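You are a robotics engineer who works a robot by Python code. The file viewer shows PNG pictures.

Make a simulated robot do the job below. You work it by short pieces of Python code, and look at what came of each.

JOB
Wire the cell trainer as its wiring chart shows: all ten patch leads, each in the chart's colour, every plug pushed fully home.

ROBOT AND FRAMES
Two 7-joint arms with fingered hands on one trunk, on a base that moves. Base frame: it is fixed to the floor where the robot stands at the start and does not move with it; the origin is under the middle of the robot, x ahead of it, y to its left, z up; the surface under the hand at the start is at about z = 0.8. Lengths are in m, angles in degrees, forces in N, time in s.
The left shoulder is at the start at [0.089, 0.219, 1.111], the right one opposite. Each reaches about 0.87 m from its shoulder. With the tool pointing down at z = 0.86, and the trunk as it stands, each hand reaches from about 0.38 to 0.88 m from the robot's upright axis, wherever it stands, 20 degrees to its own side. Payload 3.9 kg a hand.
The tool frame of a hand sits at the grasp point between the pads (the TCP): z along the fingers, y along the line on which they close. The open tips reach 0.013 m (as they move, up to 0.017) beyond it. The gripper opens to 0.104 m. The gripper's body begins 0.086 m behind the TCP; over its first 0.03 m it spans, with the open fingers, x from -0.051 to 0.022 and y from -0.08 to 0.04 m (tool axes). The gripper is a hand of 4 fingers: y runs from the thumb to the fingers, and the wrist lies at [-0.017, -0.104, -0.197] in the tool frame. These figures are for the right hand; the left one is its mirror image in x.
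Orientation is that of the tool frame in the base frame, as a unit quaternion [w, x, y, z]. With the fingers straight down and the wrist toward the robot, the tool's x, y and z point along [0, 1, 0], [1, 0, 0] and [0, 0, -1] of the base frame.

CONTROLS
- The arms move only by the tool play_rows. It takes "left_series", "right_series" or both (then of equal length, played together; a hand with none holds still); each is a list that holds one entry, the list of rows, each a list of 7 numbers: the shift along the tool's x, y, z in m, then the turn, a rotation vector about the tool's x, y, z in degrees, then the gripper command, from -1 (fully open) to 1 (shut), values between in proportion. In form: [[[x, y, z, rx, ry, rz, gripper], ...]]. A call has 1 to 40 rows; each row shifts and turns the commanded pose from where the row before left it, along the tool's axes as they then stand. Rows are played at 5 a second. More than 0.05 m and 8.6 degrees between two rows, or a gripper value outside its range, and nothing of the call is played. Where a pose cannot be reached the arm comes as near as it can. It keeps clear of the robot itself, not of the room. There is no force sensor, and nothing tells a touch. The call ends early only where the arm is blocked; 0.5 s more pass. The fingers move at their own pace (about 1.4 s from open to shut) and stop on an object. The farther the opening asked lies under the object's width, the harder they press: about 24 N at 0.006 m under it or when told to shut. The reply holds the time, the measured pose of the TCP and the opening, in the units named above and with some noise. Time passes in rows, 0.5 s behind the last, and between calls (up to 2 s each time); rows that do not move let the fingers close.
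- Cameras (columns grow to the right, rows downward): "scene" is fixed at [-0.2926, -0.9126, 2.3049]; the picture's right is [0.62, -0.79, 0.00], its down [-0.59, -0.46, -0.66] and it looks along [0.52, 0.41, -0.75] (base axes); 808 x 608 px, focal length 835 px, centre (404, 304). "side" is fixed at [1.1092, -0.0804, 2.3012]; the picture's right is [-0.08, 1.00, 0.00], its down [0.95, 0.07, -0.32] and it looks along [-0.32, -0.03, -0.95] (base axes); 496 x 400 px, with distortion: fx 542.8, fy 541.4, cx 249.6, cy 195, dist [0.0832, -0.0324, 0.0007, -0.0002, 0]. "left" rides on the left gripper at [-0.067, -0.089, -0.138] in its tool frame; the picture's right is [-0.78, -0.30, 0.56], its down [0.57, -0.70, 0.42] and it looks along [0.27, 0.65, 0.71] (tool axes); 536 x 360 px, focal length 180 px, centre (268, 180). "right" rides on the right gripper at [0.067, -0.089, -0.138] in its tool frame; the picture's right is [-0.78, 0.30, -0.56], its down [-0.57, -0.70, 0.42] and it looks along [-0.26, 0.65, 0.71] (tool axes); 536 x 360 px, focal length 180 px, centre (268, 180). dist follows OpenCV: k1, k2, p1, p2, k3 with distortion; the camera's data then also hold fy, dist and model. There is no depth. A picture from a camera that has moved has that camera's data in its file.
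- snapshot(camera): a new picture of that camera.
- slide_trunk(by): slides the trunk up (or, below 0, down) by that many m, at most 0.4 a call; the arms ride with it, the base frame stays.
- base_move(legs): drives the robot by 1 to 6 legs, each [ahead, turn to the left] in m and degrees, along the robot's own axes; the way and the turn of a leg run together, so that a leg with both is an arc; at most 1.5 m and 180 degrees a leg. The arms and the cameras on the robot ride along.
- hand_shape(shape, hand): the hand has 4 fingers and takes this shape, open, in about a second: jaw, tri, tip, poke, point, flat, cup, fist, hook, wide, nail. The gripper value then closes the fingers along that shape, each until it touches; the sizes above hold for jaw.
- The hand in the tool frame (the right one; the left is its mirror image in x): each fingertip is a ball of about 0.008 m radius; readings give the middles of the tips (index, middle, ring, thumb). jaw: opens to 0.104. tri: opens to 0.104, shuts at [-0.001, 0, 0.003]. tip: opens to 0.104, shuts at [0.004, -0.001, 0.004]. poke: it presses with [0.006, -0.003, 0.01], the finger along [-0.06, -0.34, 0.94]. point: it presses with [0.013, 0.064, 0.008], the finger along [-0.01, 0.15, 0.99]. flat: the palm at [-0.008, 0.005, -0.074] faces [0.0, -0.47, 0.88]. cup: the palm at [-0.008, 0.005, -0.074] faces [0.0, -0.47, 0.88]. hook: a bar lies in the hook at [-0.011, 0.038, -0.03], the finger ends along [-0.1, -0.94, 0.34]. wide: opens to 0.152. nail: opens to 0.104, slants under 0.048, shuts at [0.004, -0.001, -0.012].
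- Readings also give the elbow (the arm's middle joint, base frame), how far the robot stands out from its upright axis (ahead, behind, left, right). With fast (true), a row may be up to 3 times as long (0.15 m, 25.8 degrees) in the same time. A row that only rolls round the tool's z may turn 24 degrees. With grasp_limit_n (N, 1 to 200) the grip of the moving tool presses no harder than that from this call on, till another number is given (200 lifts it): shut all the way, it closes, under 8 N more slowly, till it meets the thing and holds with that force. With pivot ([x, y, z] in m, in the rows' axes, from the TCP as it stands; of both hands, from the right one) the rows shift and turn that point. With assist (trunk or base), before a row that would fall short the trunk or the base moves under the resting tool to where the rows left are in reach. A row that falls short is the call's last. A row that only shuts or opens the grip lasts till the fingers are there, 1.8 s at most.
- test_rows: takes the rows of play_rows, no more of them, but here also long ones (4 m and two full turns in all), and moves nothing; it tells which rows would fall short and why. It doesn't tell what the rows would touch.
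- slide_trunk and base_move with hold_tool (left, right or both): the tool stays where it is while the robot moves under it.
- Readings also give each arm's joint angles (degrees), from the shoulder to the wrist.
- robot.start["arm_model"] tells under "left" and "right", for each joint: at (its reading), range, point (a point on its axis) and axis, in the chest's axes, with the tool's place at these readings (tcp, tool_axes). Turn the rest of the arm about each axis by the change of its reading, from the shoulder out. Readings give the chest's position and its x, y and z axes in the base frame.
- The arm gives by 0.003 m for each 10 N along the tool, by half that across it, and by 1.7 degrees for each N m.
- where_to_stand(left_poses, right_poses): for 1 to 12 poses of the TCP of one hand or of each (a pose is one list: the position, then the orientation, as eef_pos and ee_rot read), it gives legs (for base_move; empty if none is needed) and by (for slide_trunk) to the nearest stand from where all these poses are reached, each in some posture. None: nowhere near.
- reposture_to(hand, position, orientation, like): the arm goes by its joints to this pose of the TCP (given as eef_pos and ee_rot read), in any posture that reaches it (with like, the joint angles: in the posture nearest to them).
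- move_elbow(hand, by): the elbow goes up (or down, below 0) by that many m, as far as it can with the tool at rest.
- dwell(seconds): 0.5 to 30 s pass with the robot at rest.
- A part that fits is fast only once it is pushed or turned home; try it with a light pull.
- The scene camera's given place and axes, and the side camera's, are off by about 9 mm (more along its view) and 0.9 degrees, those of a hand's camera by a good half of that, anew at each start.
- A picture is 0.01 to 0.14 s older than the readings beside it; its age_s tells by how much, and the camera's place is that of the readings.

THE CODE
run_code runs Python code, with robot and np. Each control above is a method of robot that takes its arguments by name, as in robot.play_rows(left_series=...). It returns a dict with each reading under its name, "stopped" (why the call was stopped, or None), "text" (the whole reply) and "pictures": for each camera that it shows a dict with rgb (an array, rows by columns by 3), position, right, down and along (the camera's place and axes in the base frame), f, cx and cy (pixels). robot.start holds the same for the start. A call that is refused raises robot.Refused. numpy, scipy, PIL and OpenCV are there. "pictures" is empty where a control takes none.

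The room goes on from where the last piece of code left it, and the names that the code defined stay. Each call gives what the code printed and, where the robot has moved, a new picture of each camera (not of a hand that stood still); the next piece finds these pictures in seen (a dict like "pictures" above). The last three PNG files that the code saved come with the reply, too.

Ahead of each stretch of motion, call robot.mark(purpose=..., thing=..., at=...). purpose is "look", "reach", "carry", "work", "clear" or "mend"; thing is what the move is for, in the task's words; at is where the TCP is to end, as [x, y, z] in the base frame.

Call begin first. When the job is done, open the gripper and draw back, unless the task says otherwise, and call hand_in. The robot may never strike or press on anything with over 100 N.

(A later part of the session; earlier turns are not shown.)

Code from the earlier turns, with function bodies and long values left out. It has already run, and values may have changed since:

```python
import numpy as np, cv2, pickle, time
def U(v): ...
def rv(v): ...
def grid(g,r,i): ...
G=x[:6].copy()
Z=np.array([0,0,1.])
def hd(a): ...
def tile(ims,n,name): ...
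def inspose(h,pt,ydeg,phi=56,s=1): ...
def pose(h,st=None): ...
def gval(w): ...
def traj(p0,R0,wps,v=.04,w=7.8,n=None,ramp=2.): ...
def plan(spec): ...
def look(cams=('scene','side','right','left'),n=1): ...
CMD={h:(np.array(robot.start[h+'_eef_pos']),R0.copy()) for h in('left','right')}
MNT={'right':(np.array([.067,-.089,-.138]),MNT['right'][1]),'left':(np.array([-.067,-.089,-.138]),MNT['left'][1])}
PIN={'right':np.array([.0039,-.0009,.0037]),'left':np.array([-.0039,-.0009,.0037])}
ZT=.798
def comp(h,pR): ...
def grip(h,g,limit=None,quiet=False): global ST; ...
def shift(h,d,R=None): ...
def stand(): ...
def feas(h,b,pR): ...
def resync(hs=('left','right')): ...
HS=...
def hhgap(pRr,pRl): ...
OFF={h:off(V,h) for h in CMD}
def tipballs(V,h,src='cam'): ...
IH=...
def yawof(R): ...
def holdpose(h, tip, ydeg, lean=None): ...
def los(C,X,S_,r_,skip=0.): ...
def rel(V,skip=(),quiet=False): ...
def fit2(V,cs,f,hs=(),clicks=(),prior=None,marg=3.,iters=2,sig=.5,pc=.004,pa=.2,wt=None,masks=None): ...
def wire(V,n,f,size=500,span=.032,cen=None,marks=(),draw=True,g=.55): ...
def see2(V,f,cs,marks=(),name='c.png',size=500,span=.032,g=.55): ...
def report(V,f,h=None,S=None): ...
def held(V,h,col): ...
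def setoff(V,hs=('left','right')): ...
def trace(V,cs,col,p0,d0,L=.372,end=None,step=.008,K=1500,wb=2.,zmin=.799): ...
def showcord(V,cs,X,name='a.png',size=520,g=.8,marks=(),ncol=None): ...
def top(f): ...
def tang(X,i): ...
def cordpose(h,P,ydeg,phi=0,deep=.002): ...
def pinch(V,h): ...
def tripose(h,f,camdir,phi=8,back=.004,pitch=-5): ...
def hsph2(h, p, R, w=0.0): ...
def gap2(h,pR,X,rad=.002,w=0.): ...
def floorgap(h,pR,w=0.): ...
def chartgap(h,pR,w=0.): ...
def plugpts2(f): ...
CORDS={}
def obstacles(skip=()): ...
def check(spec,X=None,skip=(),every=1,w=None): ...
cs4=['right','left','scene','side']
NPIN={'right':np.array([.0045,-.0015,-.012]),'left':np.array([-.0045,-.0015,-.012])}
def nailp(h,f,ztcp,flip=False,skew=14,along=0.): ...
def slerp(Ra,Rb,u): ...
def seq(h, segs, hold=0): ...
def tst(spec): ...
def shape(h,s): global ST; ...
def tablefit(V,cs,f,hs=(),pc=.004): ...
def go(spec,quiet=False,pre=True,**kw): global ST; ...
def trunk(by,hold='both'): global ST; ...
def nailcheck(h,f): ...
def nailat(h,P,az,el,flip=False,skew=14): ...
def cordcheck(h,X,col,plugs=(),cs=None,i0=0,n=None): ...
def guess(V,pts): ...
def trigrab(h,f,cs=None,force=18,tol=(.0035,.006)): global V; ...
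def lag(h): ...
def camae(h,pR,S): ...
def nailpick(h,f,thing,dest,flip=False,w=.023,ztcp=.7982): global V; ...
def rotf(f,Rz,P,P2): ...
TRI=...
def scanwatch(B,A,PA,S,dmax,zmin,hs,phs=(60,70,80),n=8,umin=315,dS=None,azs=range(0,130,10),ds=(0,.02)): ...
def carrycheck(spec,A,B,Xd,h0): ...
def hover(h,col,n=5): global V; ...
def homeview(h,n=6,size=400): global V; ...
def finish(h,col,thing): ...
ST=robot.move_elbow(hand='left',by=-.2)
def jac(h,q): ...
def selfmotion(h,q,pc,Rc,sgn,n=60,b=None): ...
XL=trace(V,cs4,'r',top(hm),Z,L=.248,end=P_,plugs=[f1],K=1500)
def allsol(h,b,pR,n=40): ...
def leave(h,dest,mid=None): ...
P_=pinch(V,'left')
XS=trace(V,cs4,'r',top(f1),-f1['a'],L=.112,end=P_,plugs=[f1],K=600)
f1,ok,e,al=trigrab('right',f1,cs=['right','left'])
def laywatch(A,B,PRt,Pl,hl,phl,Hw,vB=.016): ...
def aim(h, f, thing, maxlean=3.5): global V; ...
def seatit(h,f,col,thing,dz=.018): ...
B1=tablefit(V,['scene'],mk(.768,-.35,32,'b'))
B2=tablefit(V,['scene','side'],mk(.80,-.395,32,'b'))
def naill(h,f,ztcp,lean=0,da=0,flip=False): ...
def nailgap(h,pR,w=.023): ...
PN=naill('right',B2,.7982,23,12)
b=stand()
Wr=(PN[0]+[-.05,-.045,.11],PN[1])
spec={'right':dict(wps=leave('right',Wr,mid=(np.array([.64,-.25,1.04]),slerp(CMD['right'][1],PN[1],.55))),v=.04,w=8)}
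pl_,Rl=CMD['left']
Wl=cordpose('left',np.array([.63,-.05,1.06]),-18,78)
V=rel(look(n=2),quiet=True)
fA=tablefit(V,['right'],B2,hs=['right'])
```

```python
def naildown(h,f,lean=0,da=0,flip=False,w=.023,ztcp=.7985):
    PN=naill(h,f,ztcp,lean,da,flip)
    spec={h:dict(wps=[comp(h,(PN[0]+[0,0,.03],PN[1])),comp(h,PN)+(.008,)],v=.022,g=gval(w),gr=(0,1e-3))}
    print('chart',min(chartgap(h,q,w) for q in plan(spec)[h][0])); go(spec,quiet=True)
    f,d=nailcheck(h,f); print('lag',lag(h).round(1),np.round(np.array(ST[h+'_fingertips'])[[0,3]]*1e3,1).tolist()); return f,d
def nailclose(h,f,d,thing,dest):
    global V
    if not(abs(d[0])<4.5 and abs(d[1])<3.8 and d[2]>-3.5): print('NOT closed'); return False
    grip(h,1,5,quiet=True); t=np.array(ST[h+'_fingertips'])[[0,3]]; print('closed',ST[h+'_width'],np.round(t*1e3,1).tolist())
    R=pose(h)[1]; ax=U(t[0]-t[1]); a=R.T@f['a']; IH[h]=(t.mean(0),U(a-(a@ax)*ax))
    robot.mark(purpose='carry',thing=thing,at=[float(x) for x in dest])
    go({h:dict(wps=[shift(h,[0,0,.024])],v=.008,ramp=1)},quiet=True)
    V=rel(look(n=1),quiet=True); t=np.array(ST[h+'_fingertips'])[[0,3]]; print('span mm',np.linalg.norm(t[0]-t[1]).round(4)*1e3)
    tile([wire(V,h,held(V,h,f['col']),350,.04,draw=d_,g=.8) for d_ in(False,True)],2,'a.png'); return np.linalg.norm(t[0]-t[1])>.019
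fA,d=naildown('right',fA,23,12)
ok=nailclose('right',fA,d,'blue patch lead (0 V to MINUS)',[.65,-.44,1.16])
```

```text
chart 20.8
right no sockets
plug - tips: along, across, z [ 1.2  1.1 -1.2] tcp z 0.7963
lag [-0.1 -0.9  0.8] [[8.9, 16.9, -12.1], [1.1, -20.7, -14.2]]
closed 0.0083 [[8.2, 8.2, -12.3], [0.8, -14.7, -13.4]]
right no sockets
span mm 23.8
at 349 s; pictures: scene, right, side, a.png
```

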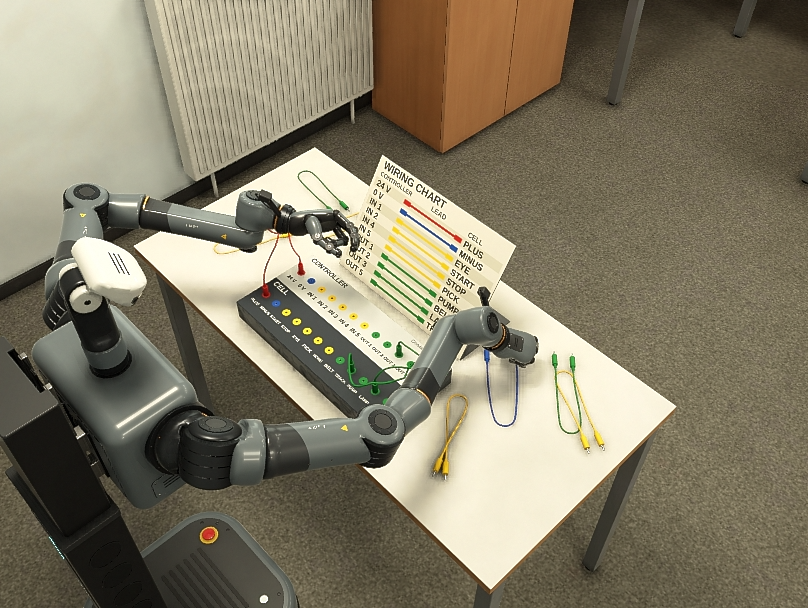

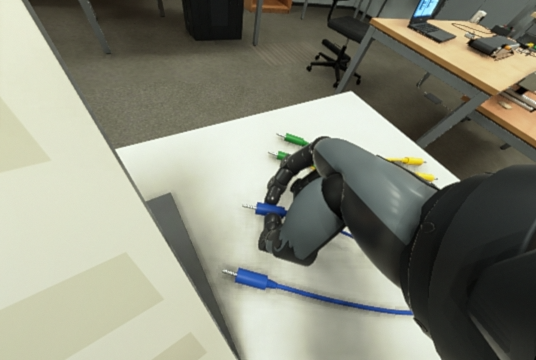

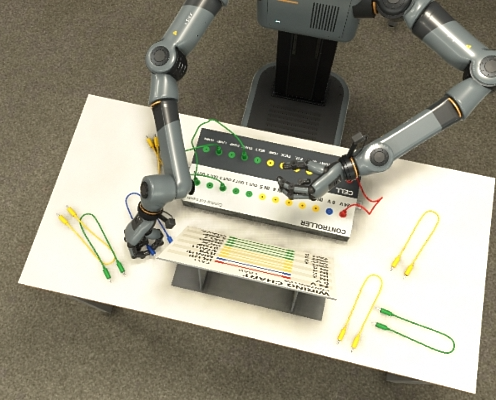

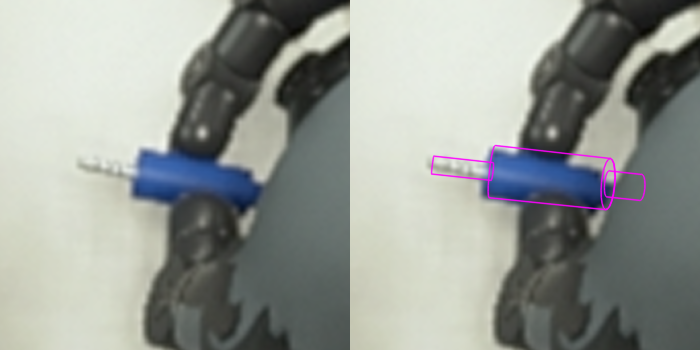

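```python
wr=[nailat('right',[.762,-.42,.90],47,46),nailat('right',[.705,-.445,1.02],62,70),nailat('right',[.65,-.44,1.165],84,92)]
Wl=cordpose('left',np.array([.635,-.375,1.04]),-15,76)
TR=seq('right',[dict(wps=wr,v=.03,w=6.5)]); TL=seq('left',[dict(wps=[Wl],v=.034,ramp=3)],hold=max(len(TR)-10,0))
spec={'right':dict(T=TR),'left':dict(T=TL)}
check(spec,every=3)
go(spec)
def liftlook(A,col,L=.2):
    global V
    V=rel(look(n=1),quiet=True); V=rel(look(n=2),quiet=True); setoff(V)
    f=fit2(V,cs4,held(V,A,col),hs=[A],pc=.004,pa=.25); report(V,f,A)
    X=trace(V,cs4,col,top(f),-f['a'],L=L,plugs=[f]); print(X[::3].round(3).tolist()); showcord(V,cs4,X,size=350,ncol=4); return f,X
fA,X=liftlook('right','b',.36)
```

```text
0 hh  252 | r [ 0.794 -0.397  0.823] floor 8.2 chart 40 plugs 96.7 laid (29.9, (45, 74)) | l [ 0.63  -0.048  1.061] floor 170.7 chart 184 plugs 137.5 laid (65.8, (45, 117))
 3 hh  308 | r [ 0.769 -0.415  0.879] floor 62.3 chart 78 plugs 141.9 laid (46.1, (45, 73)) | l [ 0.63  -0.048  1.061] floor 170.7 chart 184 plugs 137.5 laid (65.8, (45, 117))
 6 hh  340 | r [ 0.733 -0.434  0.958] floor 130.9 chart 122 plugs 180.0 laid (119.0, (6, 74)) | l [ 0.631 -0.072  1.06 ] floor 169.3 chart 180 plugs 134.8 laid (72.6, (45, 116))
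 9 hh  233 | r [ 0.695 -0.44   1.045] floor 205.8 chart 170 plugs 221.6 laid (137.4, (2, 73)) | l [ 0.632 -0.175  1.054] floor 163.4 chart 164 plugs 150.6 laid (120.5, (45, 105))
12 hh  145 | r [ 0.662 -0.436  1.131] floor 269.4 chart 220 plugs 270.3 laid (178.7, (18, 73)) | l [ 0.634 -0.283  1.047] floor 157.2 chart 147 plugs 131.6 laid (86.9, (0, 71))
15 hh   95 | r [ 0.651 -0.432  1.161] floor 289.6 chart 233 plugs 284.5 laid (191.1, (31, 73)) | l [ 0.635 -0.367  1.042] floor 152.7 chart 134 plugs 130.8 laid (60.6, (2, 72))
16 hh   91 | r [ 0.651 -0.432  1.161] floor 289.6 chart 233 plugs 284.5 laid (191.1, (31, 73)) | l [ 0.635 -0.373  1.041] floor 152.9 chart 134 plugs 130.1 laid (61.1, (2, 72))
17 rows: every row is in reach
17 rows, clock 352.4
  right [ 0.652  -0.4337  1.1608] err [ 0.8 -1.8  0.2] w 0.0051 q [46, 65, -6, 66, 130, -70, 45]
  left [ 0.6372 -0.3717  1.0454] err [1.8 1.6 3.9] w 0.0223 q [74, 17, -72, 72, 15, -12, 143]
left no sockets
left no sockets
c [ 0.6521 -0.4418  1.1644] lean(deg x,y) [ 0.9 16.5] sd [0.24 0.41 0.17] rms 0.19
   in hand c [ 3.2 -2.1 -6.9] a [ 0.917 -0.242  0.317] tips along [  0.4 -27.8  -2.2] dist [12.6 41.4 13.7]
[[0.652, -0.448, 1.144], [0.652, -0.455, 1.121], [0.656, -0.461, 1.098], [0.662, -0.467, 1.076], [0.671, -0.475, 1.055], [0.683, -0.482, 1.036], [0.698, -0.493, 1.02], [0.708, -0.503, 1.001], [0.708, -0.508, 0.978], [0.703, -0.515, 0.956], [0.696, -0.522, 0.934], [0.689, -0.529, 0.912], [0.677, -0.538, 0.893], [0.664, -0.543, 0.874], [0.651, -0.548, 0.855], [0.638, -0.552, 0.835]]
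at 352 s; pictures: scene, right, left, side, a.png
```

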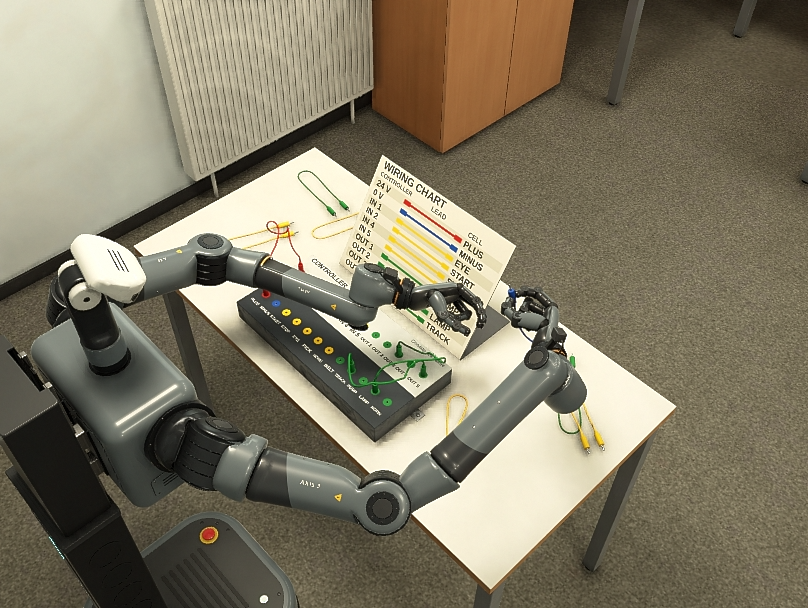

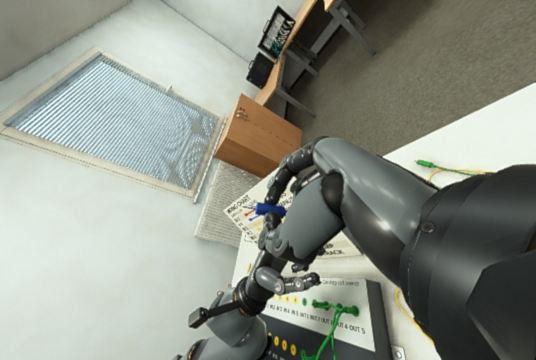

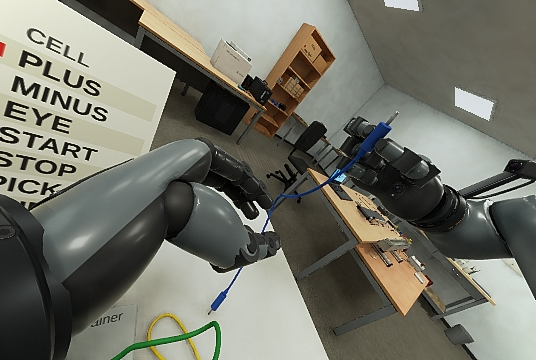

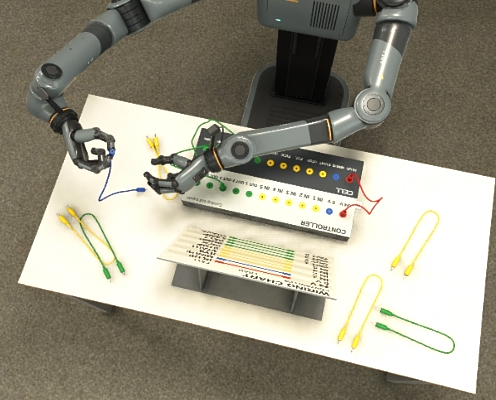

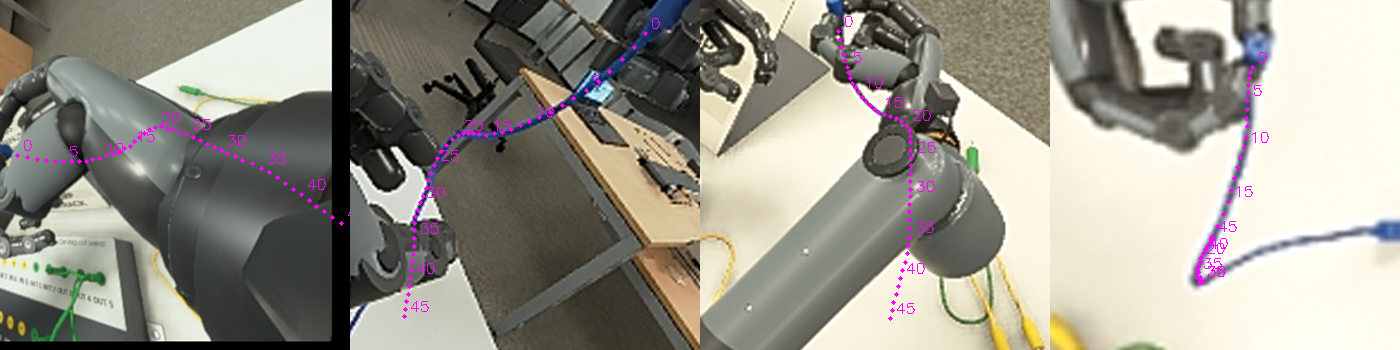

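```python
def cordtilt(h,P,t_up,hl,ph,frac=.5,deep=.004):
    p,R=cordpose(h,P,hl,ph,deep); sg=-1 if h=='left' else 1; tt=R.T@t_up*sg; ang=np.degrees(np.arctan2(tt[1],tt[0]))*frac
    R2=R@rv([0,0,ang]); return np.asarray(P)-R2@PIN[h]+R2[:,2]*deep,R2
c2=guess(V,dict(left=(218,301),side=(141,189))); f2=fit2(V,['left','side'],dict(c=c2,a=U([0,.3,-1]),col='b'),pc=.015,pa=.5,iters=4); report(V,f2); print(f2['tip'])
i=14; dA=np.array([-.05,.035,.02]); t_=-tang(X,i); print(t_)
for hl,fr in((-15,.5),(-22,.5),(-15,.35)):
    PB=cordtilt('left',X[i]+dA,t_,hl,90,fr); print(hl,fr,(PB[1].T@t_).round(2),feas('left',stand(),PB),gap2('left',PB,CORDS['9-10'],.002,.022),floorgap('left',PB),hhgap((CMD['right'][0]+dA,CMD['right'][1]),PB))
```

```text
[ 0.6206 -0.4478  0.8247] [[-0.27, -0.08], [-0.31, -0.35]]
c [ 0.6213 -0.4507  0.8219] lean(deg x,y) [-20.9  27.6] sd [0.58 1.59 1.63] rms 0.11
[ 0.6114 -0.4376  0.8003]
[-0.5128  0.3135  0.7992]
-15 0.5 [-0.93 -0.3  -0.19] [ 66.1722 -12.0988 -45.4146  44.955   31.0533   7.3374  87.0122] (23.9, (45, 13)) 102.0 (0.05, (16, 0))
-22 0.5 [-0.94 -0.31 -0.12] [ 83.2217  -3.9842 -79.8748  39.87    69.1883  23.4173  90.9969] (36.8, (45, 39)) 101.3 (0.05, (16, 0))
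-15 0.35 [-0.9  -0.38 -0.19] [ 65.0501 -12.1049 -43.723   47.4681  27.9599   1.9958  92.3111] (28.6, (45, 13)) 110.9 (0.052, (16, 0))
at 352 s; pictures: none, as the robot has not moved
```

```python
dA=np.array([-.05,.035,.03]); PB=cordtilt('left',X[i]+dA,t_,-19,90,.5); pre=(PB[0]-PB[1][:,2]*.035,PB[1])
spec={'right':dict(wps=[shift('right',[-.012,.008,.022]),shift('right',dA)],v=.012,ramp=3),'left':dict(wps=[comp('left',pre)],ramp=3)}
tst(spec); robot.mark(purpose='reach',thing='blue lead: its cord',at=[float(x) for x in PB[0]])
go(spec); V=look(n=1); V=look(n=1)
fA,X=liftlook('right','b',.2)
```

```text
9 rows, hands apart 0.058 : every row is in reach
9 rows, clock 354.7
  right [ 0.6032 -0.3971  1.1898] err [ 2.  -0.2 -0.8] w 0.0051 q [32, 74, 0, 86, 137, -61, 52]
  left [ 0.6402 -0.4111  1.0715] err [3.1 1.1 2.6] w 0.0223 q [65, -7, -46, 43, 1, 15, 120]
left no sockets
left no sockets
c [ 0.6021 -0.4065  1.1941] lean(deg x,y) [ 1.3 15.5] sd [0.16 0.44 0.17] rms 0.18
   in hand c [ 2.9 -2.2 -6.7] a [ 0.923 -0.238  0.303] tips along [  0.7 -27.1  -2.1] dist [12.9 42.  13.6]
[[0.602, -0.412, 1.173], [0.601, -0.417, 1.15], [0.606, -0.424, 1.127], [0.611, -0.429, 1.104], [0.619, -0.436, 1.083], [0.629, -0.443, 1.062], [0.636, -0.452, 1.041], [0.642, -0.462, 1.02], [0.648, -0.472, 0.999]]
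at 355 s; pictures: scene, right, left, side, a.png
```

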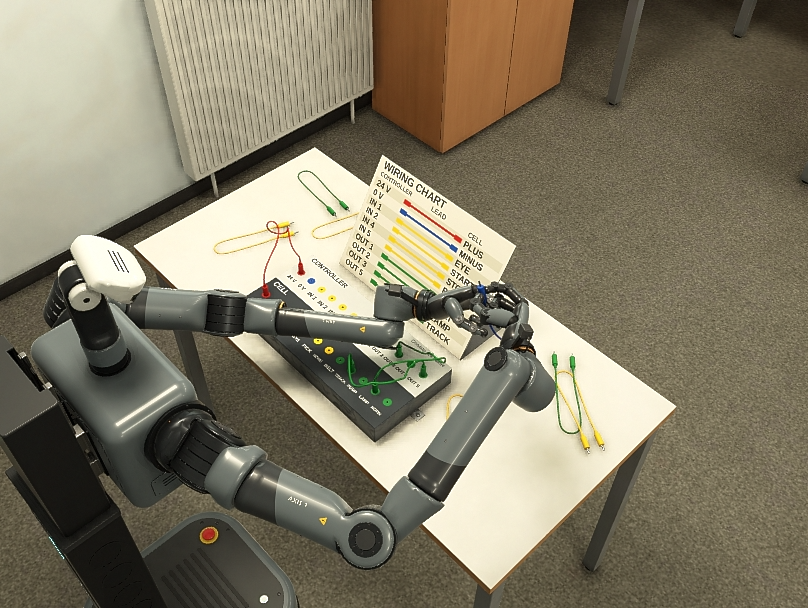

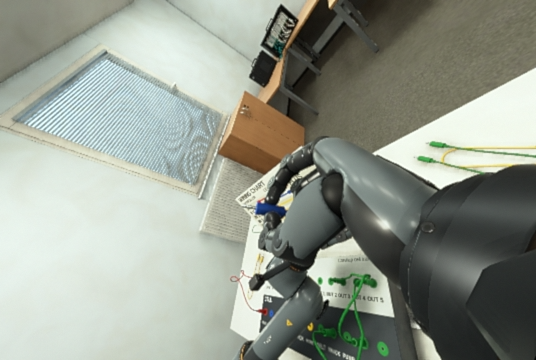

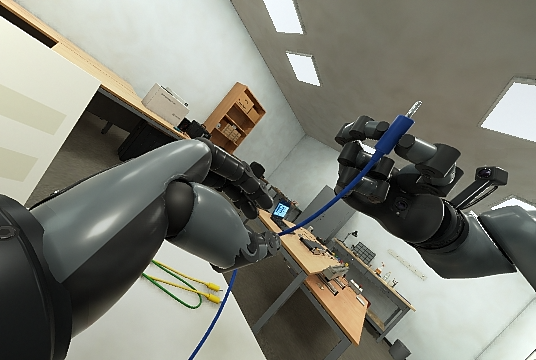

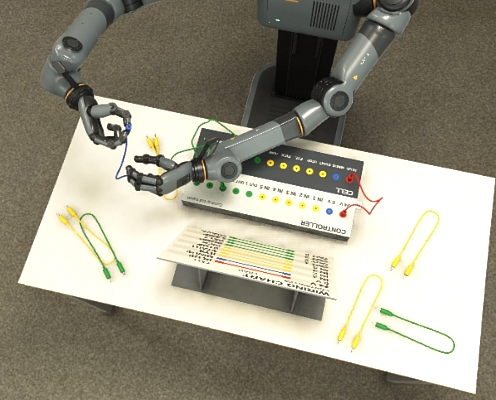

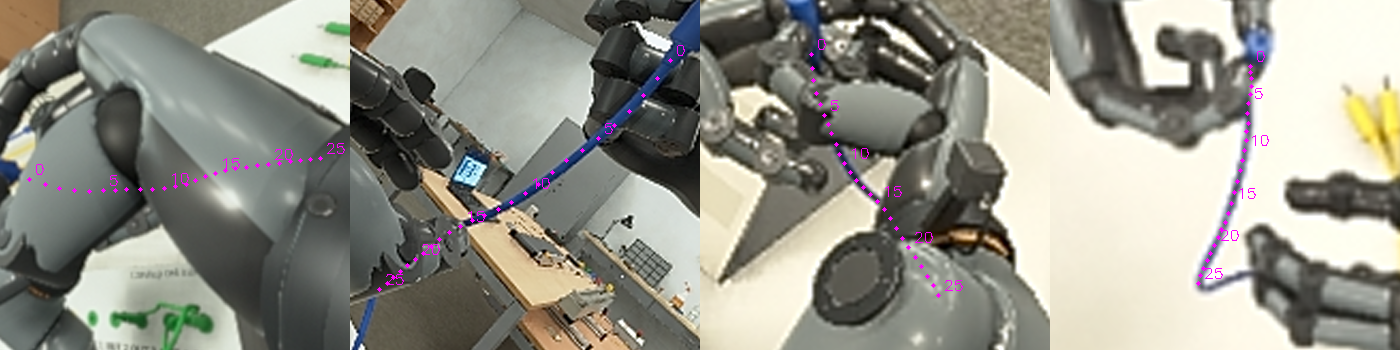

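```python
i=14; t_=U(X[i-2]-X[i+2]); PB=cordtilt('left',X[i],t_,-19,90,.55); print(X[i],(PB[1].T@t_).round(2),hhgap(CMD['right'],PB))
def cordgrab(B,PB,X,col,plugs,n=20):
    global V
    go({B:dict(wps=[comp(B,PB)],v=.014)},quiet=True)
    V,Y,c=cordcheck(B,X,col,plugs,n=n); showcord(V,[B,'scene','side'],Y,size=350,marks=[b[0] for b in tipballs(V,B)])
    if abs(c[1])<.007 and -.0065<c[2]<.0045:
        grip(B,1,10,quiet=True); print('closed',np.round(np.array(ST[B+'_fingertips'])[[0,1,3]]*1e3,1).tolist()); return True
    print('NOT closed'); return False
cordgrab('left',PB,X,'b',[fA],n=17)
```

```text
[ 0.6258 -0.4409  1.0693] [-0.95 -0.23 -0.19] (0.052, (13, 1))
left no sockets
cord in tool [1.2 1.2 1.9]
closed [[-6.6, 4.2, 5.2], [11.1, 4.3, 6.5], [-0.4, -11.1, 3.5]]
at 357 s; pictures: scene, left, side, a.png
```

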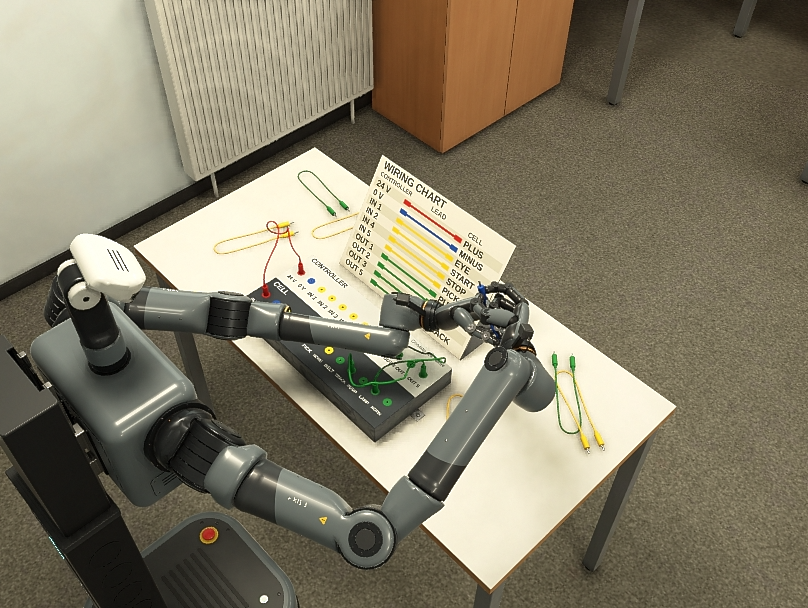

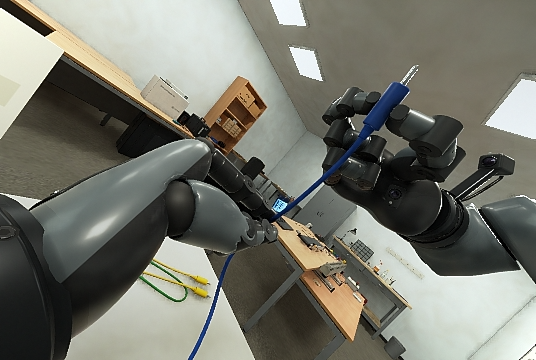

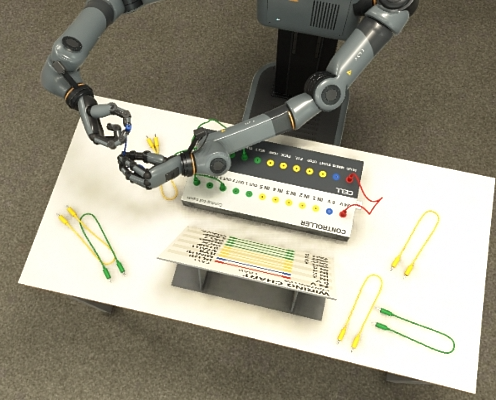

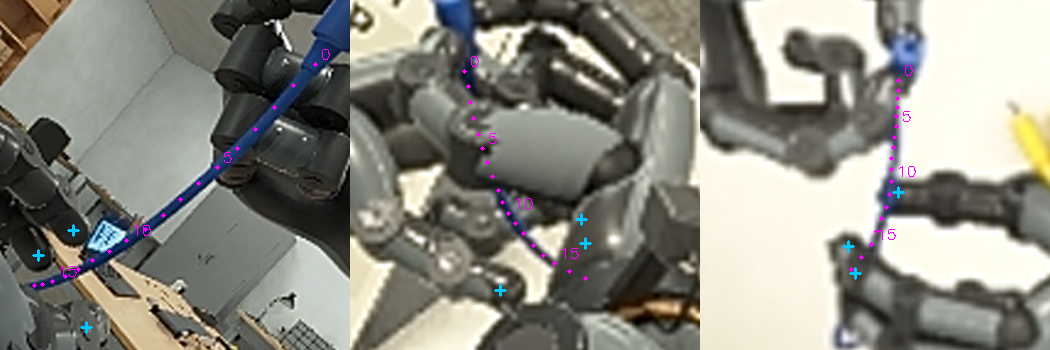

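```python
def tip1(A,B,fA,hB,L=.112,ph1=58,ph2=48):
    sg=1 if B=='left' else -1; pr,Rr=CMD[A]; dR=hd(hB-90*sg); k=L/.112; P0=pinch(V,B)-OFF[B][0]
    P1=P0+[0,0,.02]; La=cordpose(B,P1,hB,ph1,deep=.004); Lb=cordpose(B,P1+[0,0,.005],hB,ph2,deep=.004)
    cA=fA['c']-OFF[A][0]; tgt=P1+dR*.062*k+Z*.110*k; Q=rv(np.cross(Z,dR)*10); Ra=(tgt+Q@(pr-cA),Q@Rr); Rb=(Ra[0]+dR*.06+[0,0,.005],Ra[1])
    n=max(5,int(np.linalg.norm(Ra[0]-pr)/.017)+1)
    TB=traj(*CMD[B],[La],n=n,ramp=1); TA=traj(pr,Rr,[Ra],n=len(TB),ramp=1); n=len(TA); TB+=[TB[-1]]*(n+1-len(TB)); TB+=traj(*TB[-1],[Lb],n=3,ramp=1)
    TA+=[TA[-1]]; TA+=traj(*TA[-1],[Rb],n=3,ramp=1)
    print('span',[round(float(np.linalg.norm((a[0]+a[1]@Rr.T@(cA-pr))-(b[0]+b[1]@(PIN[B]-[0,0,.004]))))*1e3) for a,b in zip(TA[:n],TB)])
    return {B:dict(T=TB),A:dict(T=TA,gs=[1.]*n+[gval(.03)])}
spec=tip1('right','left',fA,-19); check(spec,every=2)
```

```text
span [130, 124, 121, 121, 124, 126]
 0 hh   50 | l [ 0.623 -0.442  1.071] floor 125.9 chart 154 plugs 90.2 laid (48.4, (45, 63)) | r [ 0.602 -0.407  1.191] floor 309.1 chart 272 plugs 288.8 laid (187.9, (31, 73))
 2 hh   50 | l [ 0.623 -0.443  1.078] floor 187.8 chart 166 plugs 152.7 laid (84.6, (43, 71)) | r [ 0.603 -0.446  1.193] floor 318.0 chart 288 plugs 308.9 laid (207.8, (31, 73))
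 4 hh   64 | l [ 0.622 -0.444  1.086] floor 224.5 chart 180 plugs 206.1 laid (115.9, (29, 73)) | r [ 0.604 -0.486  1.195] floor 305.1 chart 308 plugs 331.9 laid (231.8, (31, 73))
 6 hh   69 | l [ 0.622 -0.445  1.088] floor 227.8 chart 183 plugs 213.5 laid (119.2, (29, 73)) | r [ 0.604 -0.496  1.196] floor 301.8 chart 306 plugs 338.0 laid (238.3, (31, 73))
 8 hh  106 | l [ 0.622 -0.445  1.092] floor 236.5 chart 191 plugs 222.1 laid (127.4, (29, 73)) | r [ 0.589 -0.538  1.199] floor 305.6 chart 343 plugs 369.4 laid (270.4, (31, 73))
 9 hh  119 | l [ 0.622 -0.445  1.093] floor 239.5 chart 194 plugs 225.1 laid (130.3, (29, 73)) | r [ 0.585 -0.553  1.201] floor 306.8 chart 355 plugs 380.4 laid (281.9, (31, 73))
10 rows: every row is in reach
at 358 s; pictures: scene, side
```

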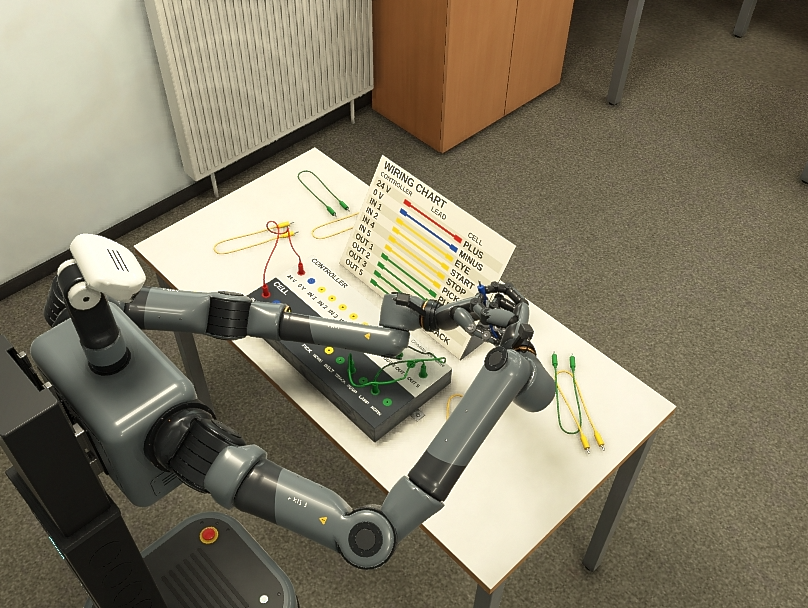

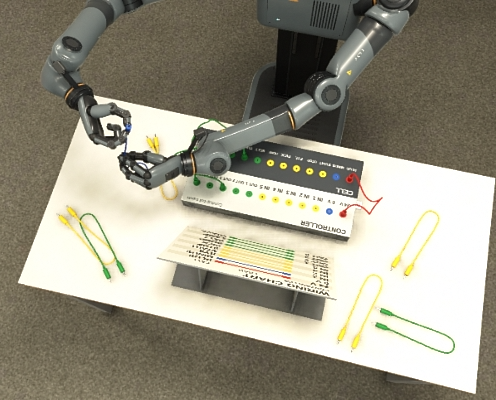

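```python
robot.mark(purpose='carry',thing='blue patch lead (0 V to MINUS)',at=[.585,.045,1.19])
z0=pose('right')[0][2]; trunk(.115,hold=None); dz=pose('right')[0][2]-z0; fA=dict(fA,c=fA['c']+[0,0,dz])
V=rel(look(n=1),quiet=True); setoff(V)
def handcarry(A,B,fA,hB,wB,wA,holdA=5,L=.112,vB=.033,vA=.036):
    sp=tip1(A,B,fA,hB,L); TB,TA=sp[B]['T'],sp[A]['T']
    TB=TB+traj(*TB[-1],wB,vB,ramp=4); TA=TA+[TA[-1]]*holdA; TA=TA+traj(*TA[-1],wA,vA,ramp=3)
    return {B:dict(T=TB),A:dict(T=TA,gs=sp[A]['gs'])}
wB=[cordpose('left',np.array(p),hh,ph,deep=.004) for p,hh,ph in(([.615,-.40,1.275],-19,50),([.60,-.2,1.28],-20,55),([.585,.04,1.195],-22,58))]
wA=[inspose('right',np.array([.58,-.44,1.22]),5,60,-1),inspose('right',np.array([.59,-.27,1.09]),25,38,-1),inspose('right',np.array([.61,-.075,.975]),40,24,-1)]
spec=handcarry('right','left',fA,-19,wB,wA); check(spec,every=3)
```

```text
trunk None [0.0388, 0.0022, 1.2336] []
left no sockets
span [127, 121, 119, 120, 123, 126]
 0 hh   48 | l [ 0.625 -0.441  1.187] floor 240.9 chart 205 plugs 204.3 laid (143.4, (45, 66)) | r [ 0.604 -0.408  1.305] floor 416.9 chart 328 plugs 392.0 laid (291.8, (31, 72))
 3 hh   55 | l [ 0.625 -0.444  1.199] floor 329.0 chart 227 plugs 298.7 laid (212.0, (29, 72)) | r [ 0.605 -0.467  1.31 ] floor 427.3 chart 349 plugs 417.5 laid (315.9, (31, 72))
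 6 hh   69 | l [ 0.624 -0.445  1.205] floor 339.1 chart 239 plugs 319.1 laid (224.0, (29, 72)) | r [ 0.606 -0.496  1.312] floor 418.6 chart 362 plugs 432.4 laid (330.6, (31, 73))
 9 hh  119 | l [ 0.624 -0.445  1.21 ] floor 351.4 chart 250 plugs 331.7 laid (236.6, (29, 72)) | r [ 0.587 -0.553  1.317] floor 423.6 chart 408 plugs 467.7 laid (365.1, (31, 73))
12 hh  120 | l [ 0.619 -0.427  1.25 ] floor 387.0 chart 274 plugs 363.1 laid (270.1, (18, 72)) | r [ 0.587 -0.553  1.317] floor 423.6 chart 408 plugs 467.7 laid (365.1, (31, 73))
15 hh  171 | l [ 0.61  -0.356  1.278] floor 407.6 chart 292 plugs 374.5 laid (283.3, (18, 72)) | r [ 0.586 -0.55   1.315] floor 424.4 chart 406 plugs 465.4 laid (362.8, (31, 73))
18 hh  232 | l [ 0.603 -0.249  1.281] floor 407.9 chart 307 plugs 371.5 laid (297.2, (18, 71)) | r [ 0.582 -0.511  1.279] floor 435.9 chart 371 plugs 427.4 laid (324.6, (18, 72))
21 hh  269 | l [ 0.596 -0.148  1.276] floor 401.7 chart 319 plugs 371.7 laid (328.8, (18, 66)) | r [ 0.58  -0.448  1.227] floor 378.2 chart 319 plugs 355.0 laid (252.7, (18, 72))
24 hh  288 | l [ 0.59  -0.053  1.245] floor 369.7 chart 316 plugs 361.0 laid (307.9, (35, 116)) | r [ 0.583 -0.368  1.164] floor 297.3 chart 258 plugs 267.4 laid (170.7, (18, 72))
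27 hh  280 | l [0.586 0.024 1.205] floor 328.9 chart 309 plugs 301.1 laid (237.8, (34, 116)) | r [ 0.59  -0.277  1.097] floor 227.5 chart 213 plugs 191.0 laid (114.9, (0, 69))
30 hh  223 | l [0.585 0.04  1.196] floor 319.9 chart 307 plugs 289.4 laid (224.0, (34, 116)) | r [ 0.598 -0.186  1.04 ] floor 171.1 chart 189 plugs 137.3 laid (105.8, (2, 62))
33 hh  173 | l [0.585 0.04  1.196] floor 319.9 chart 307 plugs 289.4 laid (224.0, (34, 116)) | r [ 0.608 -0.097  0.99 ] floor 122.0 chart 169 plugs 121.3 laid (106.1, (2, 46))
35 hh  162 | l [0.585 0.04  1.196] floor 319.9 chart 307 plugs 289.4 laid (224.0, (34, 116)) | r [ 0.61  -0.076  0.979] floor 111.2 chart 164 plugs 121.2 laid (108.2, (2, 47))
36 rows: every row is in reach
at 360 s; pictures: scene, right, left, side
```

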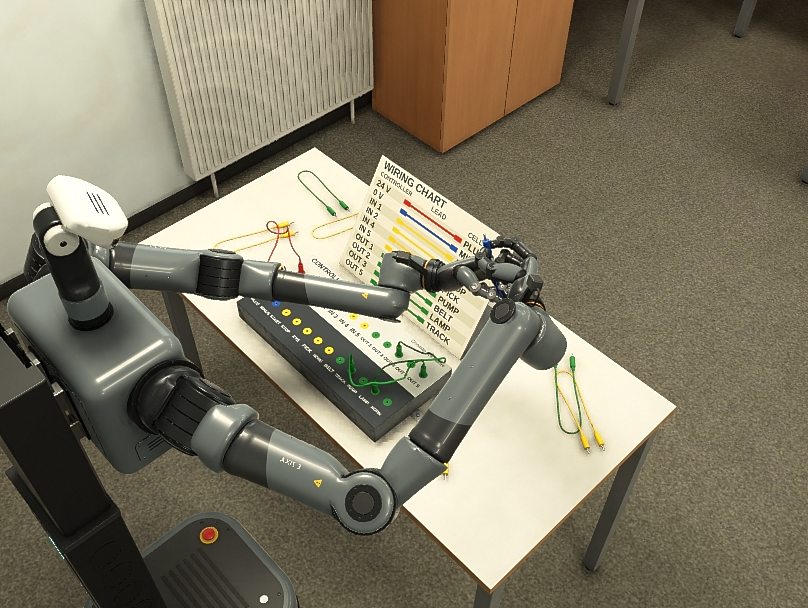

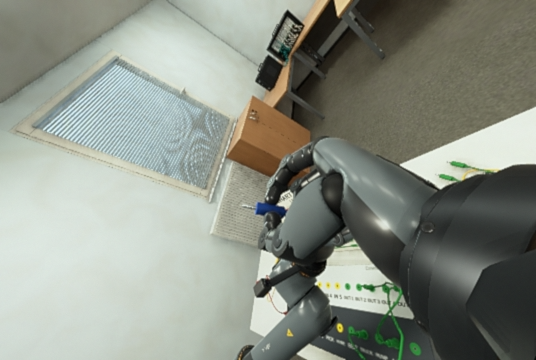

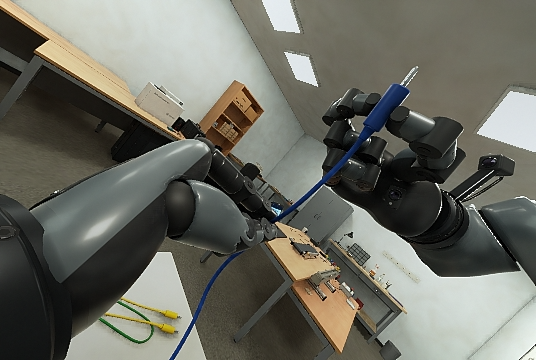

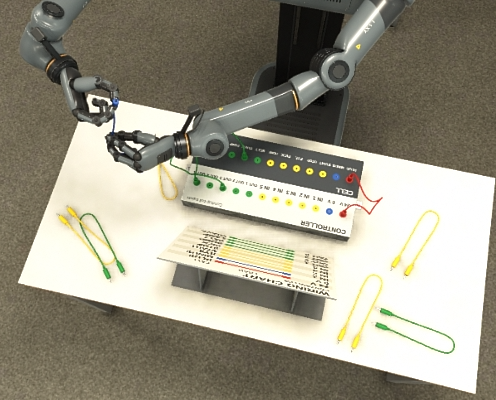

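```python
go(spec); shape('right','tri'); print(ST['chest position'])
V=rel(look(n=1),quiet=True)
```

```text
36 rows, clock 368.6
  left [0.5845 0.0406 1.1988] err [-0.3  1.1  3. ] w 0.0 q [88, 98, -79, 123, 143, -26, 28]
  right [ 0.6087 -0.0756  0.9791] err [-1.6  0.   0. ] w 0.03 q [48, 41, -44, 98, 80, -60, 11]
[0.0378, 0.0026, 1.2332]
at 370 s; pictures: scene, right, left, side
```

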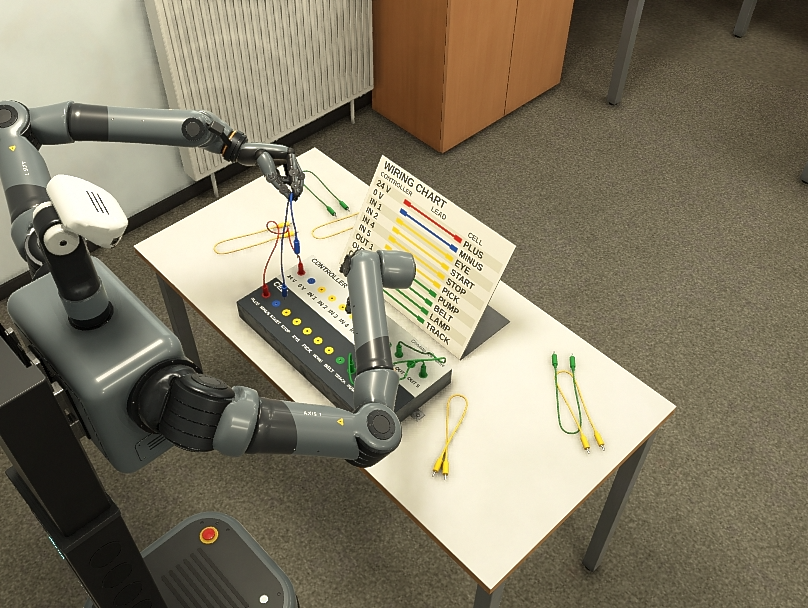

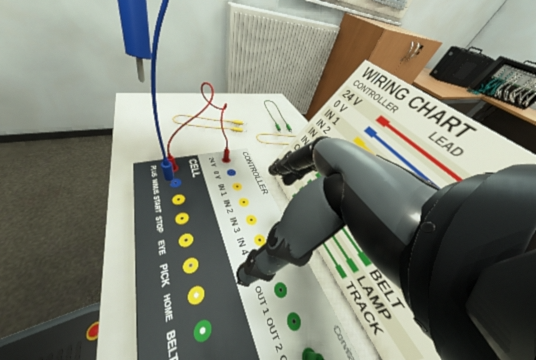

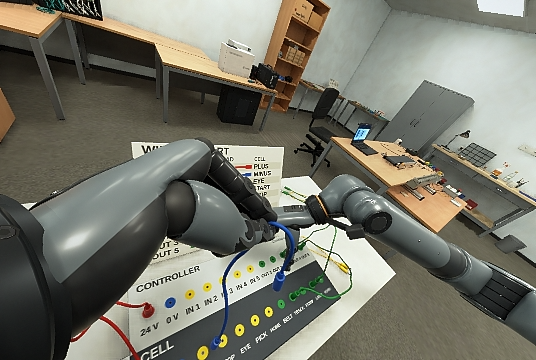

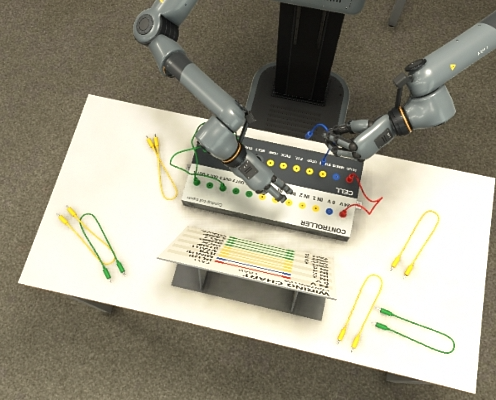

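```python
ST=robot.move_elbow(hand='left',by=-.16); print(ST['left_joint angles'],ST['left_elbow']); resync(['left'])
def hang(col,g2,g1,L=.112):
    global V,P_,f1,f2,XL,XS
    V=rel(look(n=1),quiet=True); V=rel(look(n=2),quiet=True); setoff(V); P_=pinch(V,'left')
    f2=fit2(V,cs4,dict(c=guess(V,g2),a=-Z,col=col),pc=.015,pa=.4,iters=4); report(V,f2)
    f1=fit2(V,[c for c in cs4 if c in g1],dict(c=guess(V,g1),a=-Z,col=col),pc=.015,pa=.4,iters=4); report(V,f1); print('pinch',P_)
    XL=trace(V,cs4,col,top(f2),-f2['a'],L=.36-L,end=P_,plugs=[f1,f2],K=700); XS=trace(V,cs4,col,top(f1),-f1['a'],L=L,end=P_,plugs=[f1,f2],K=600)
    print(XL[::4].round(3).tolist()); showcord(V,cs4,np.r_[[f2['tip']],XL,XS[::-1],[f1['tip']]],size=380,marks=[f1['c'],f2['c']])
hang('b',dict(right=(168,171),left=(214,343),scene=(285,290)),dict(right=(133,28),left=(280,281),scene=(297,246)))
```

```text
[28.6, 75.3, -11.4, 124.3, 105.0, -45.6, 52.6] [0.286, 0.4632, 1.1883]
[0.5432 0.0598 0.9332] [[0.08, -0.2], [0.01, -0.6], [-1.06, 0.68]]
c [0.5427 0.0598 0.9335] lean(deg x,y) [-3.4  1.6] sd [0.35 0.53 0.48] rms 0.25
[0.5428 0.0014 1.1021] [[0.22, -0.34], [-0.29, -0.08], [-0.39, 1.82]]
c [0.5448 0.0053 1.1002] lean(deg x,y) [-9.1 -8. ] sd [0.13 0.52 0.11] rms 0.17
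pinch [0.5843 0.0381 1.1949]
[[0.544, 0.059, 0.955], [0.546, 0.059, 0.987], [0.549, 0.059, 1.018], [0.554, 0.062, 1.05], [0.563, 0.063, 1.08], [0.579, 0.063, 1.107], [0.586, 0.053, 1.135], [0.579, 0.045, 1.166]]
at 375 s; pictures: scene, side, a.png
```

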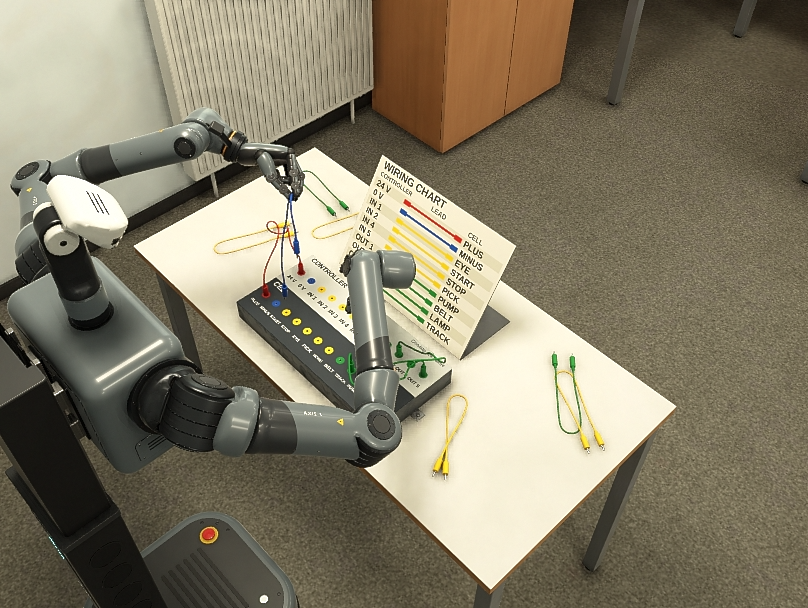

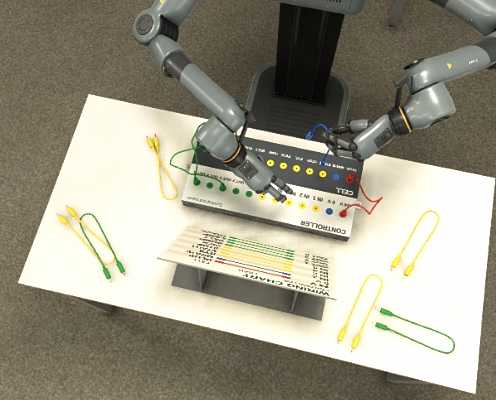

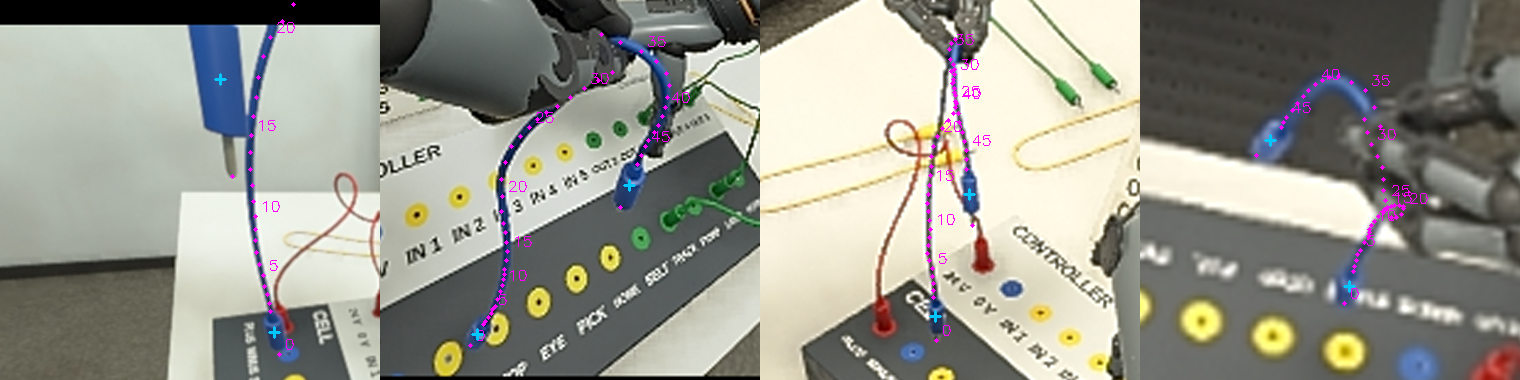

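```python
S=grid(G,1,1); key=(1,1); XO=np.r_[plugpts2(f1),XS]; h0=yawof(CMD['left'][1]); print(S,h0)
def laidpts():
    return np.concatenate(list(CORDS.values())+[obstacles(())])
def scangrasp(f2,XO,XL,dys=(-20,0,20,35),cds=(75,90,105,120,135,150),ph=23):
    Cc=laidpts()
    for dy in dys:
        Rz=rv([0,0,dy]); g2=rotf(f2,Rz,P_,P_); Xo=P_+(XO-P_)@Rz.T; Xl=P_+(XL-P_)@Rz.T; s=''
        for cd in cds:
            q=tripose('right',g2,hd(cd),phi=ph,back=.005,pitch=-4); g=min(gap2('right',(q[0]-hd(cd)*d+Z*d*.1,q[1]),Xo,.005,w=.03)[0] for d in(0,.02,.04))
            C=q[0]+q[1]@MNT['right'][0]; l=los(C,g2['c'],Xo,np.full(len(Xo),.006))[0]*1e3
            s+=' | %d: %3.0f %3.0f los %3.0f'%(cd,g,gap2('right',q,Xl[3:],.002,.03)[0],l)
        print(dy,s)
scangrasp(f2,XO,XL)
def scanwatch(B,A,PA,S,dmax,zs,hs,phs=(55,65,75),n=8,dS=None,azs=range(30,131,10),ds=(0,.025,.05),px=None):
    out=[]; T_=S+[0,0,.035]; aA=camae(A,PA,S)[0]; sg=1 if B=='left' else -1; aa,ra=hsph2(A,*PA,.004); Cc=laidpts(); rc=np.r_[np.full(len(Cc)-len(obstacles(())),.002),np.full(len(obstacles(())),.006)]
    tg=[S+[0,0,.002],S+[0,0,.02],S+[0,0,.04]]
    for az in azs:
      for z in zs:
        for dd in ds:
            r2=(dmax-dd)**2-(z-T_[2])**2
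            if r2<=0: continue
            P=np.r_[(T_+np.sqrt(r2)*hd(sg*az))[:2],z]
            for hl in hs:
                Xd=None if dS is None else P+dS@rv([0,0,sg*hl]).T
                if Xd is not None:
                    gs=gap2(A,PA,Xd,.006)[0]; gl=np.linalg.norm(Xd[:,None]-Cc[None],axis=2).min()*1e3-8
                    if gs<12 or gl<10 or Xd[:,2].min()<.865: continue
                else: gs=gl=99
                for ph in phs:
                    H=cordpose(B,P,sg*hl,ph,deep=.004); C=H[0]+H[1]@MNT[B][0]; y=(H[1]@MNT[B][1]).T@(S-C); uv=y[:2]/y[2]*180+[268,180]
                    if uv[1]>335: continue
                    g=hhgap(*( (PA,H) if A=='right' else (H,PA)))[0]
                    if g<.016: continue
                    a_,e_=camae(B,H,S); b,rb=hsph2(B,*H,0 if dS is not None else .022); l=min(los(C,S+[0,0,.004],b[:-2],rb[:-2])[0],los(C,S+[0,0,.004],aa,ra)[0]); da=abs((a_-aA+180)%360-180)
                    if l<.004 or floorgap(B,H)<25 or chartgap(B,H)<25: continue
                    gc=gap2(B,H,Cc)[0]
                    if gc<6: continue
                    lc=min(los(C,t,Cc,rc)[0] for t in tg); ld=.1 if Xd is None else min(los(C,t,Xd,np.full(len(Xd),.005))[0] for t in tg)
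                    out.append((e_+max(0,abs(da-90)-15)*.6-min(g,.03)*200+y[2]*60+max(0,.006-lc)*2000+max(0,.010-ld)*1200,P.round(3).tolist(),sg*hl,ph,'gap',g,'az',round(a_),'daz',round(da),'el',round(e_),'los',l,lc,ld,'px',uv.round().tolist(),'short',gs,round(gl),'laid',gc,H))
    out.sort(key=lambda t:t[0]); res=[]
    for o in out:
        if feas(B,stand(),o[-1]) is not None:
            print(*o[1:-1]); res.append(o)
            if len(res)>=n: break
    return res
IH['right']=TRI['right']; PRt=holdpose('right',S+[0,0,.006],38)
dS=(np.r_[XS[:8],plugpts2(f1)]-P_)@rv([0,0,-h0]).T
res=scanwatch('left','right',PRt,S,.215,(1.0,1.025,1.05,1.075),range(-30,31,10),dS=dS)
```

```text
[0.5518 0.1048 0.8531] -19.8871343961997
-20  | 75:  25  11 los  87 | 90:  17  10 los  76 | 105:  15  10 los  64 | 120:  18   9 los  52 | 135:  26   9 los  41 | 150:  32   8 los  35
0  | 75:  39  11 los 100 | 90:  28  11 los  91 | 105:  19  11 los  80 | 120:  15  10 los  68 | 135:  16  10 los  56 | 150:  23   9 los  44
20  | 75:  47  12 los 110 | 90:  41  12 los 103 | 105:  31  11 los  94 | 120:  22  11 los  84 | 135:  16  10 los  72 | 150:  15  10 los  60
35  | 75:  52  12 los 116 | 90:  47  12 los 110 | 105:  41  12 los 103 | 120:  31  11 los  94 | 135:  22  11 los  84 | 150:  16  10 los  72
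[0.584, 0.286, 1.0] 10 75 gap 0.147 az 106 daz 92 el 41 los 0.012 0.01 0.051 px [301.0, 317.0] short 97.4 79 laid 87.0
[0.552, 0.288, 1.0] 20 75 gap 0.149 az 116 daz 82 el 41 los 0.013 0.016 0.051 px [301.0, 317.0] short 101.3 85 laid 110.6
[0.552, 0.288, 1.0] 10 75 gap 0.152 az 112 daz 86 el 40 los 0.013 0.014 0.035 px [298.0, 295.0] short 105.9 89 laid 109.7
[0.584, 0.286, 1.0] 0 75 gap 0.15 az 102 daz 96 el 40 los 0.012 0.007 0.035 px [298.0, 295.0] short 101.9 86 laid 85.8
[0.52, 0.286, 1.0] 20 75 gap 0.156 az 122 daz 76 el 40 los 0.015 0.019 0.035 px [298.0, 295.0] short 108.5 93 laid 133.3
[0.552, 0.288, 1.0] 0 75 gap 0.153 az 108 daz 90 el 39 los 0.014 0.011 0.02 px [292.0, 277.0] short 112.0 96 laid 108.8
[0.52, 0.286, 1.0] 10 75 gap 0.156 az 118 daz 80 el 39 los 0.015 0.017 0.02 px [292.0, 277.0] short 114.7 100 laid 132.8
[0.52, 0.286, 1.0] 30 75 gap 0.153 az 126 daz 72 el 41 los 0.015 0.021 0.051 px [301.0, 317.0] short 104.1 88 laid 133.9
at 375 s; pictures: none, as the robot has not moved
```

```python
def reachgrab(h,f,cd,thing,ph=23,pitch=-4,cs=None,via=None,dpre=.04):
    PG_=tripose(h,f,hd(cd),phi=ph,back=.0055,pitch=pitch); pre=(PG_[0]-hd(cd)*dpre+Z*.005,PG_[1])
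    spec={h:dict(wps=([via] if via else [])+[comp(h,pre),comp(h,PG_)+(.013,)],v=.028,g=gval(.030),gr=(0,1e-3))}
    print('laid',min(gap2(h,q,laidpts(),.003,.03)[0] for q in plan(spec)[h][0]))
    robot.mark(purpose='reach',thing=thing,at=[float(x) for x in PG_[0]])
    go(spec,quiet=True); return trigrab(h,f,cs=cs)
f2,ok,e,al=reachgrab('right',f2,133,'blue plug for MINUS',ph=24,cs=['right','left','scene'])
```

```text
laid 62.5
c [0.5441 0.0602 0.935 ] lean(deg x,y) [-6.2  4.1] sd [0.45 0.44 0.58] rms 0.30
   in hand c [-3.3  0.8  8.9] a [-0.344 -0.075  0.936] tips along [-10.8  -3.8  -4.1] dist [23.7 23.9 25.2]
axis off centre mm [-0.4  1.2] tips along -5.5
closed [[6.5, 2.7, 2.7], [-11.2, 9.8, 4.4], [0.0, -9.7, 1.8]]
at 379 s; pictures: scene, right, side, c.png
```

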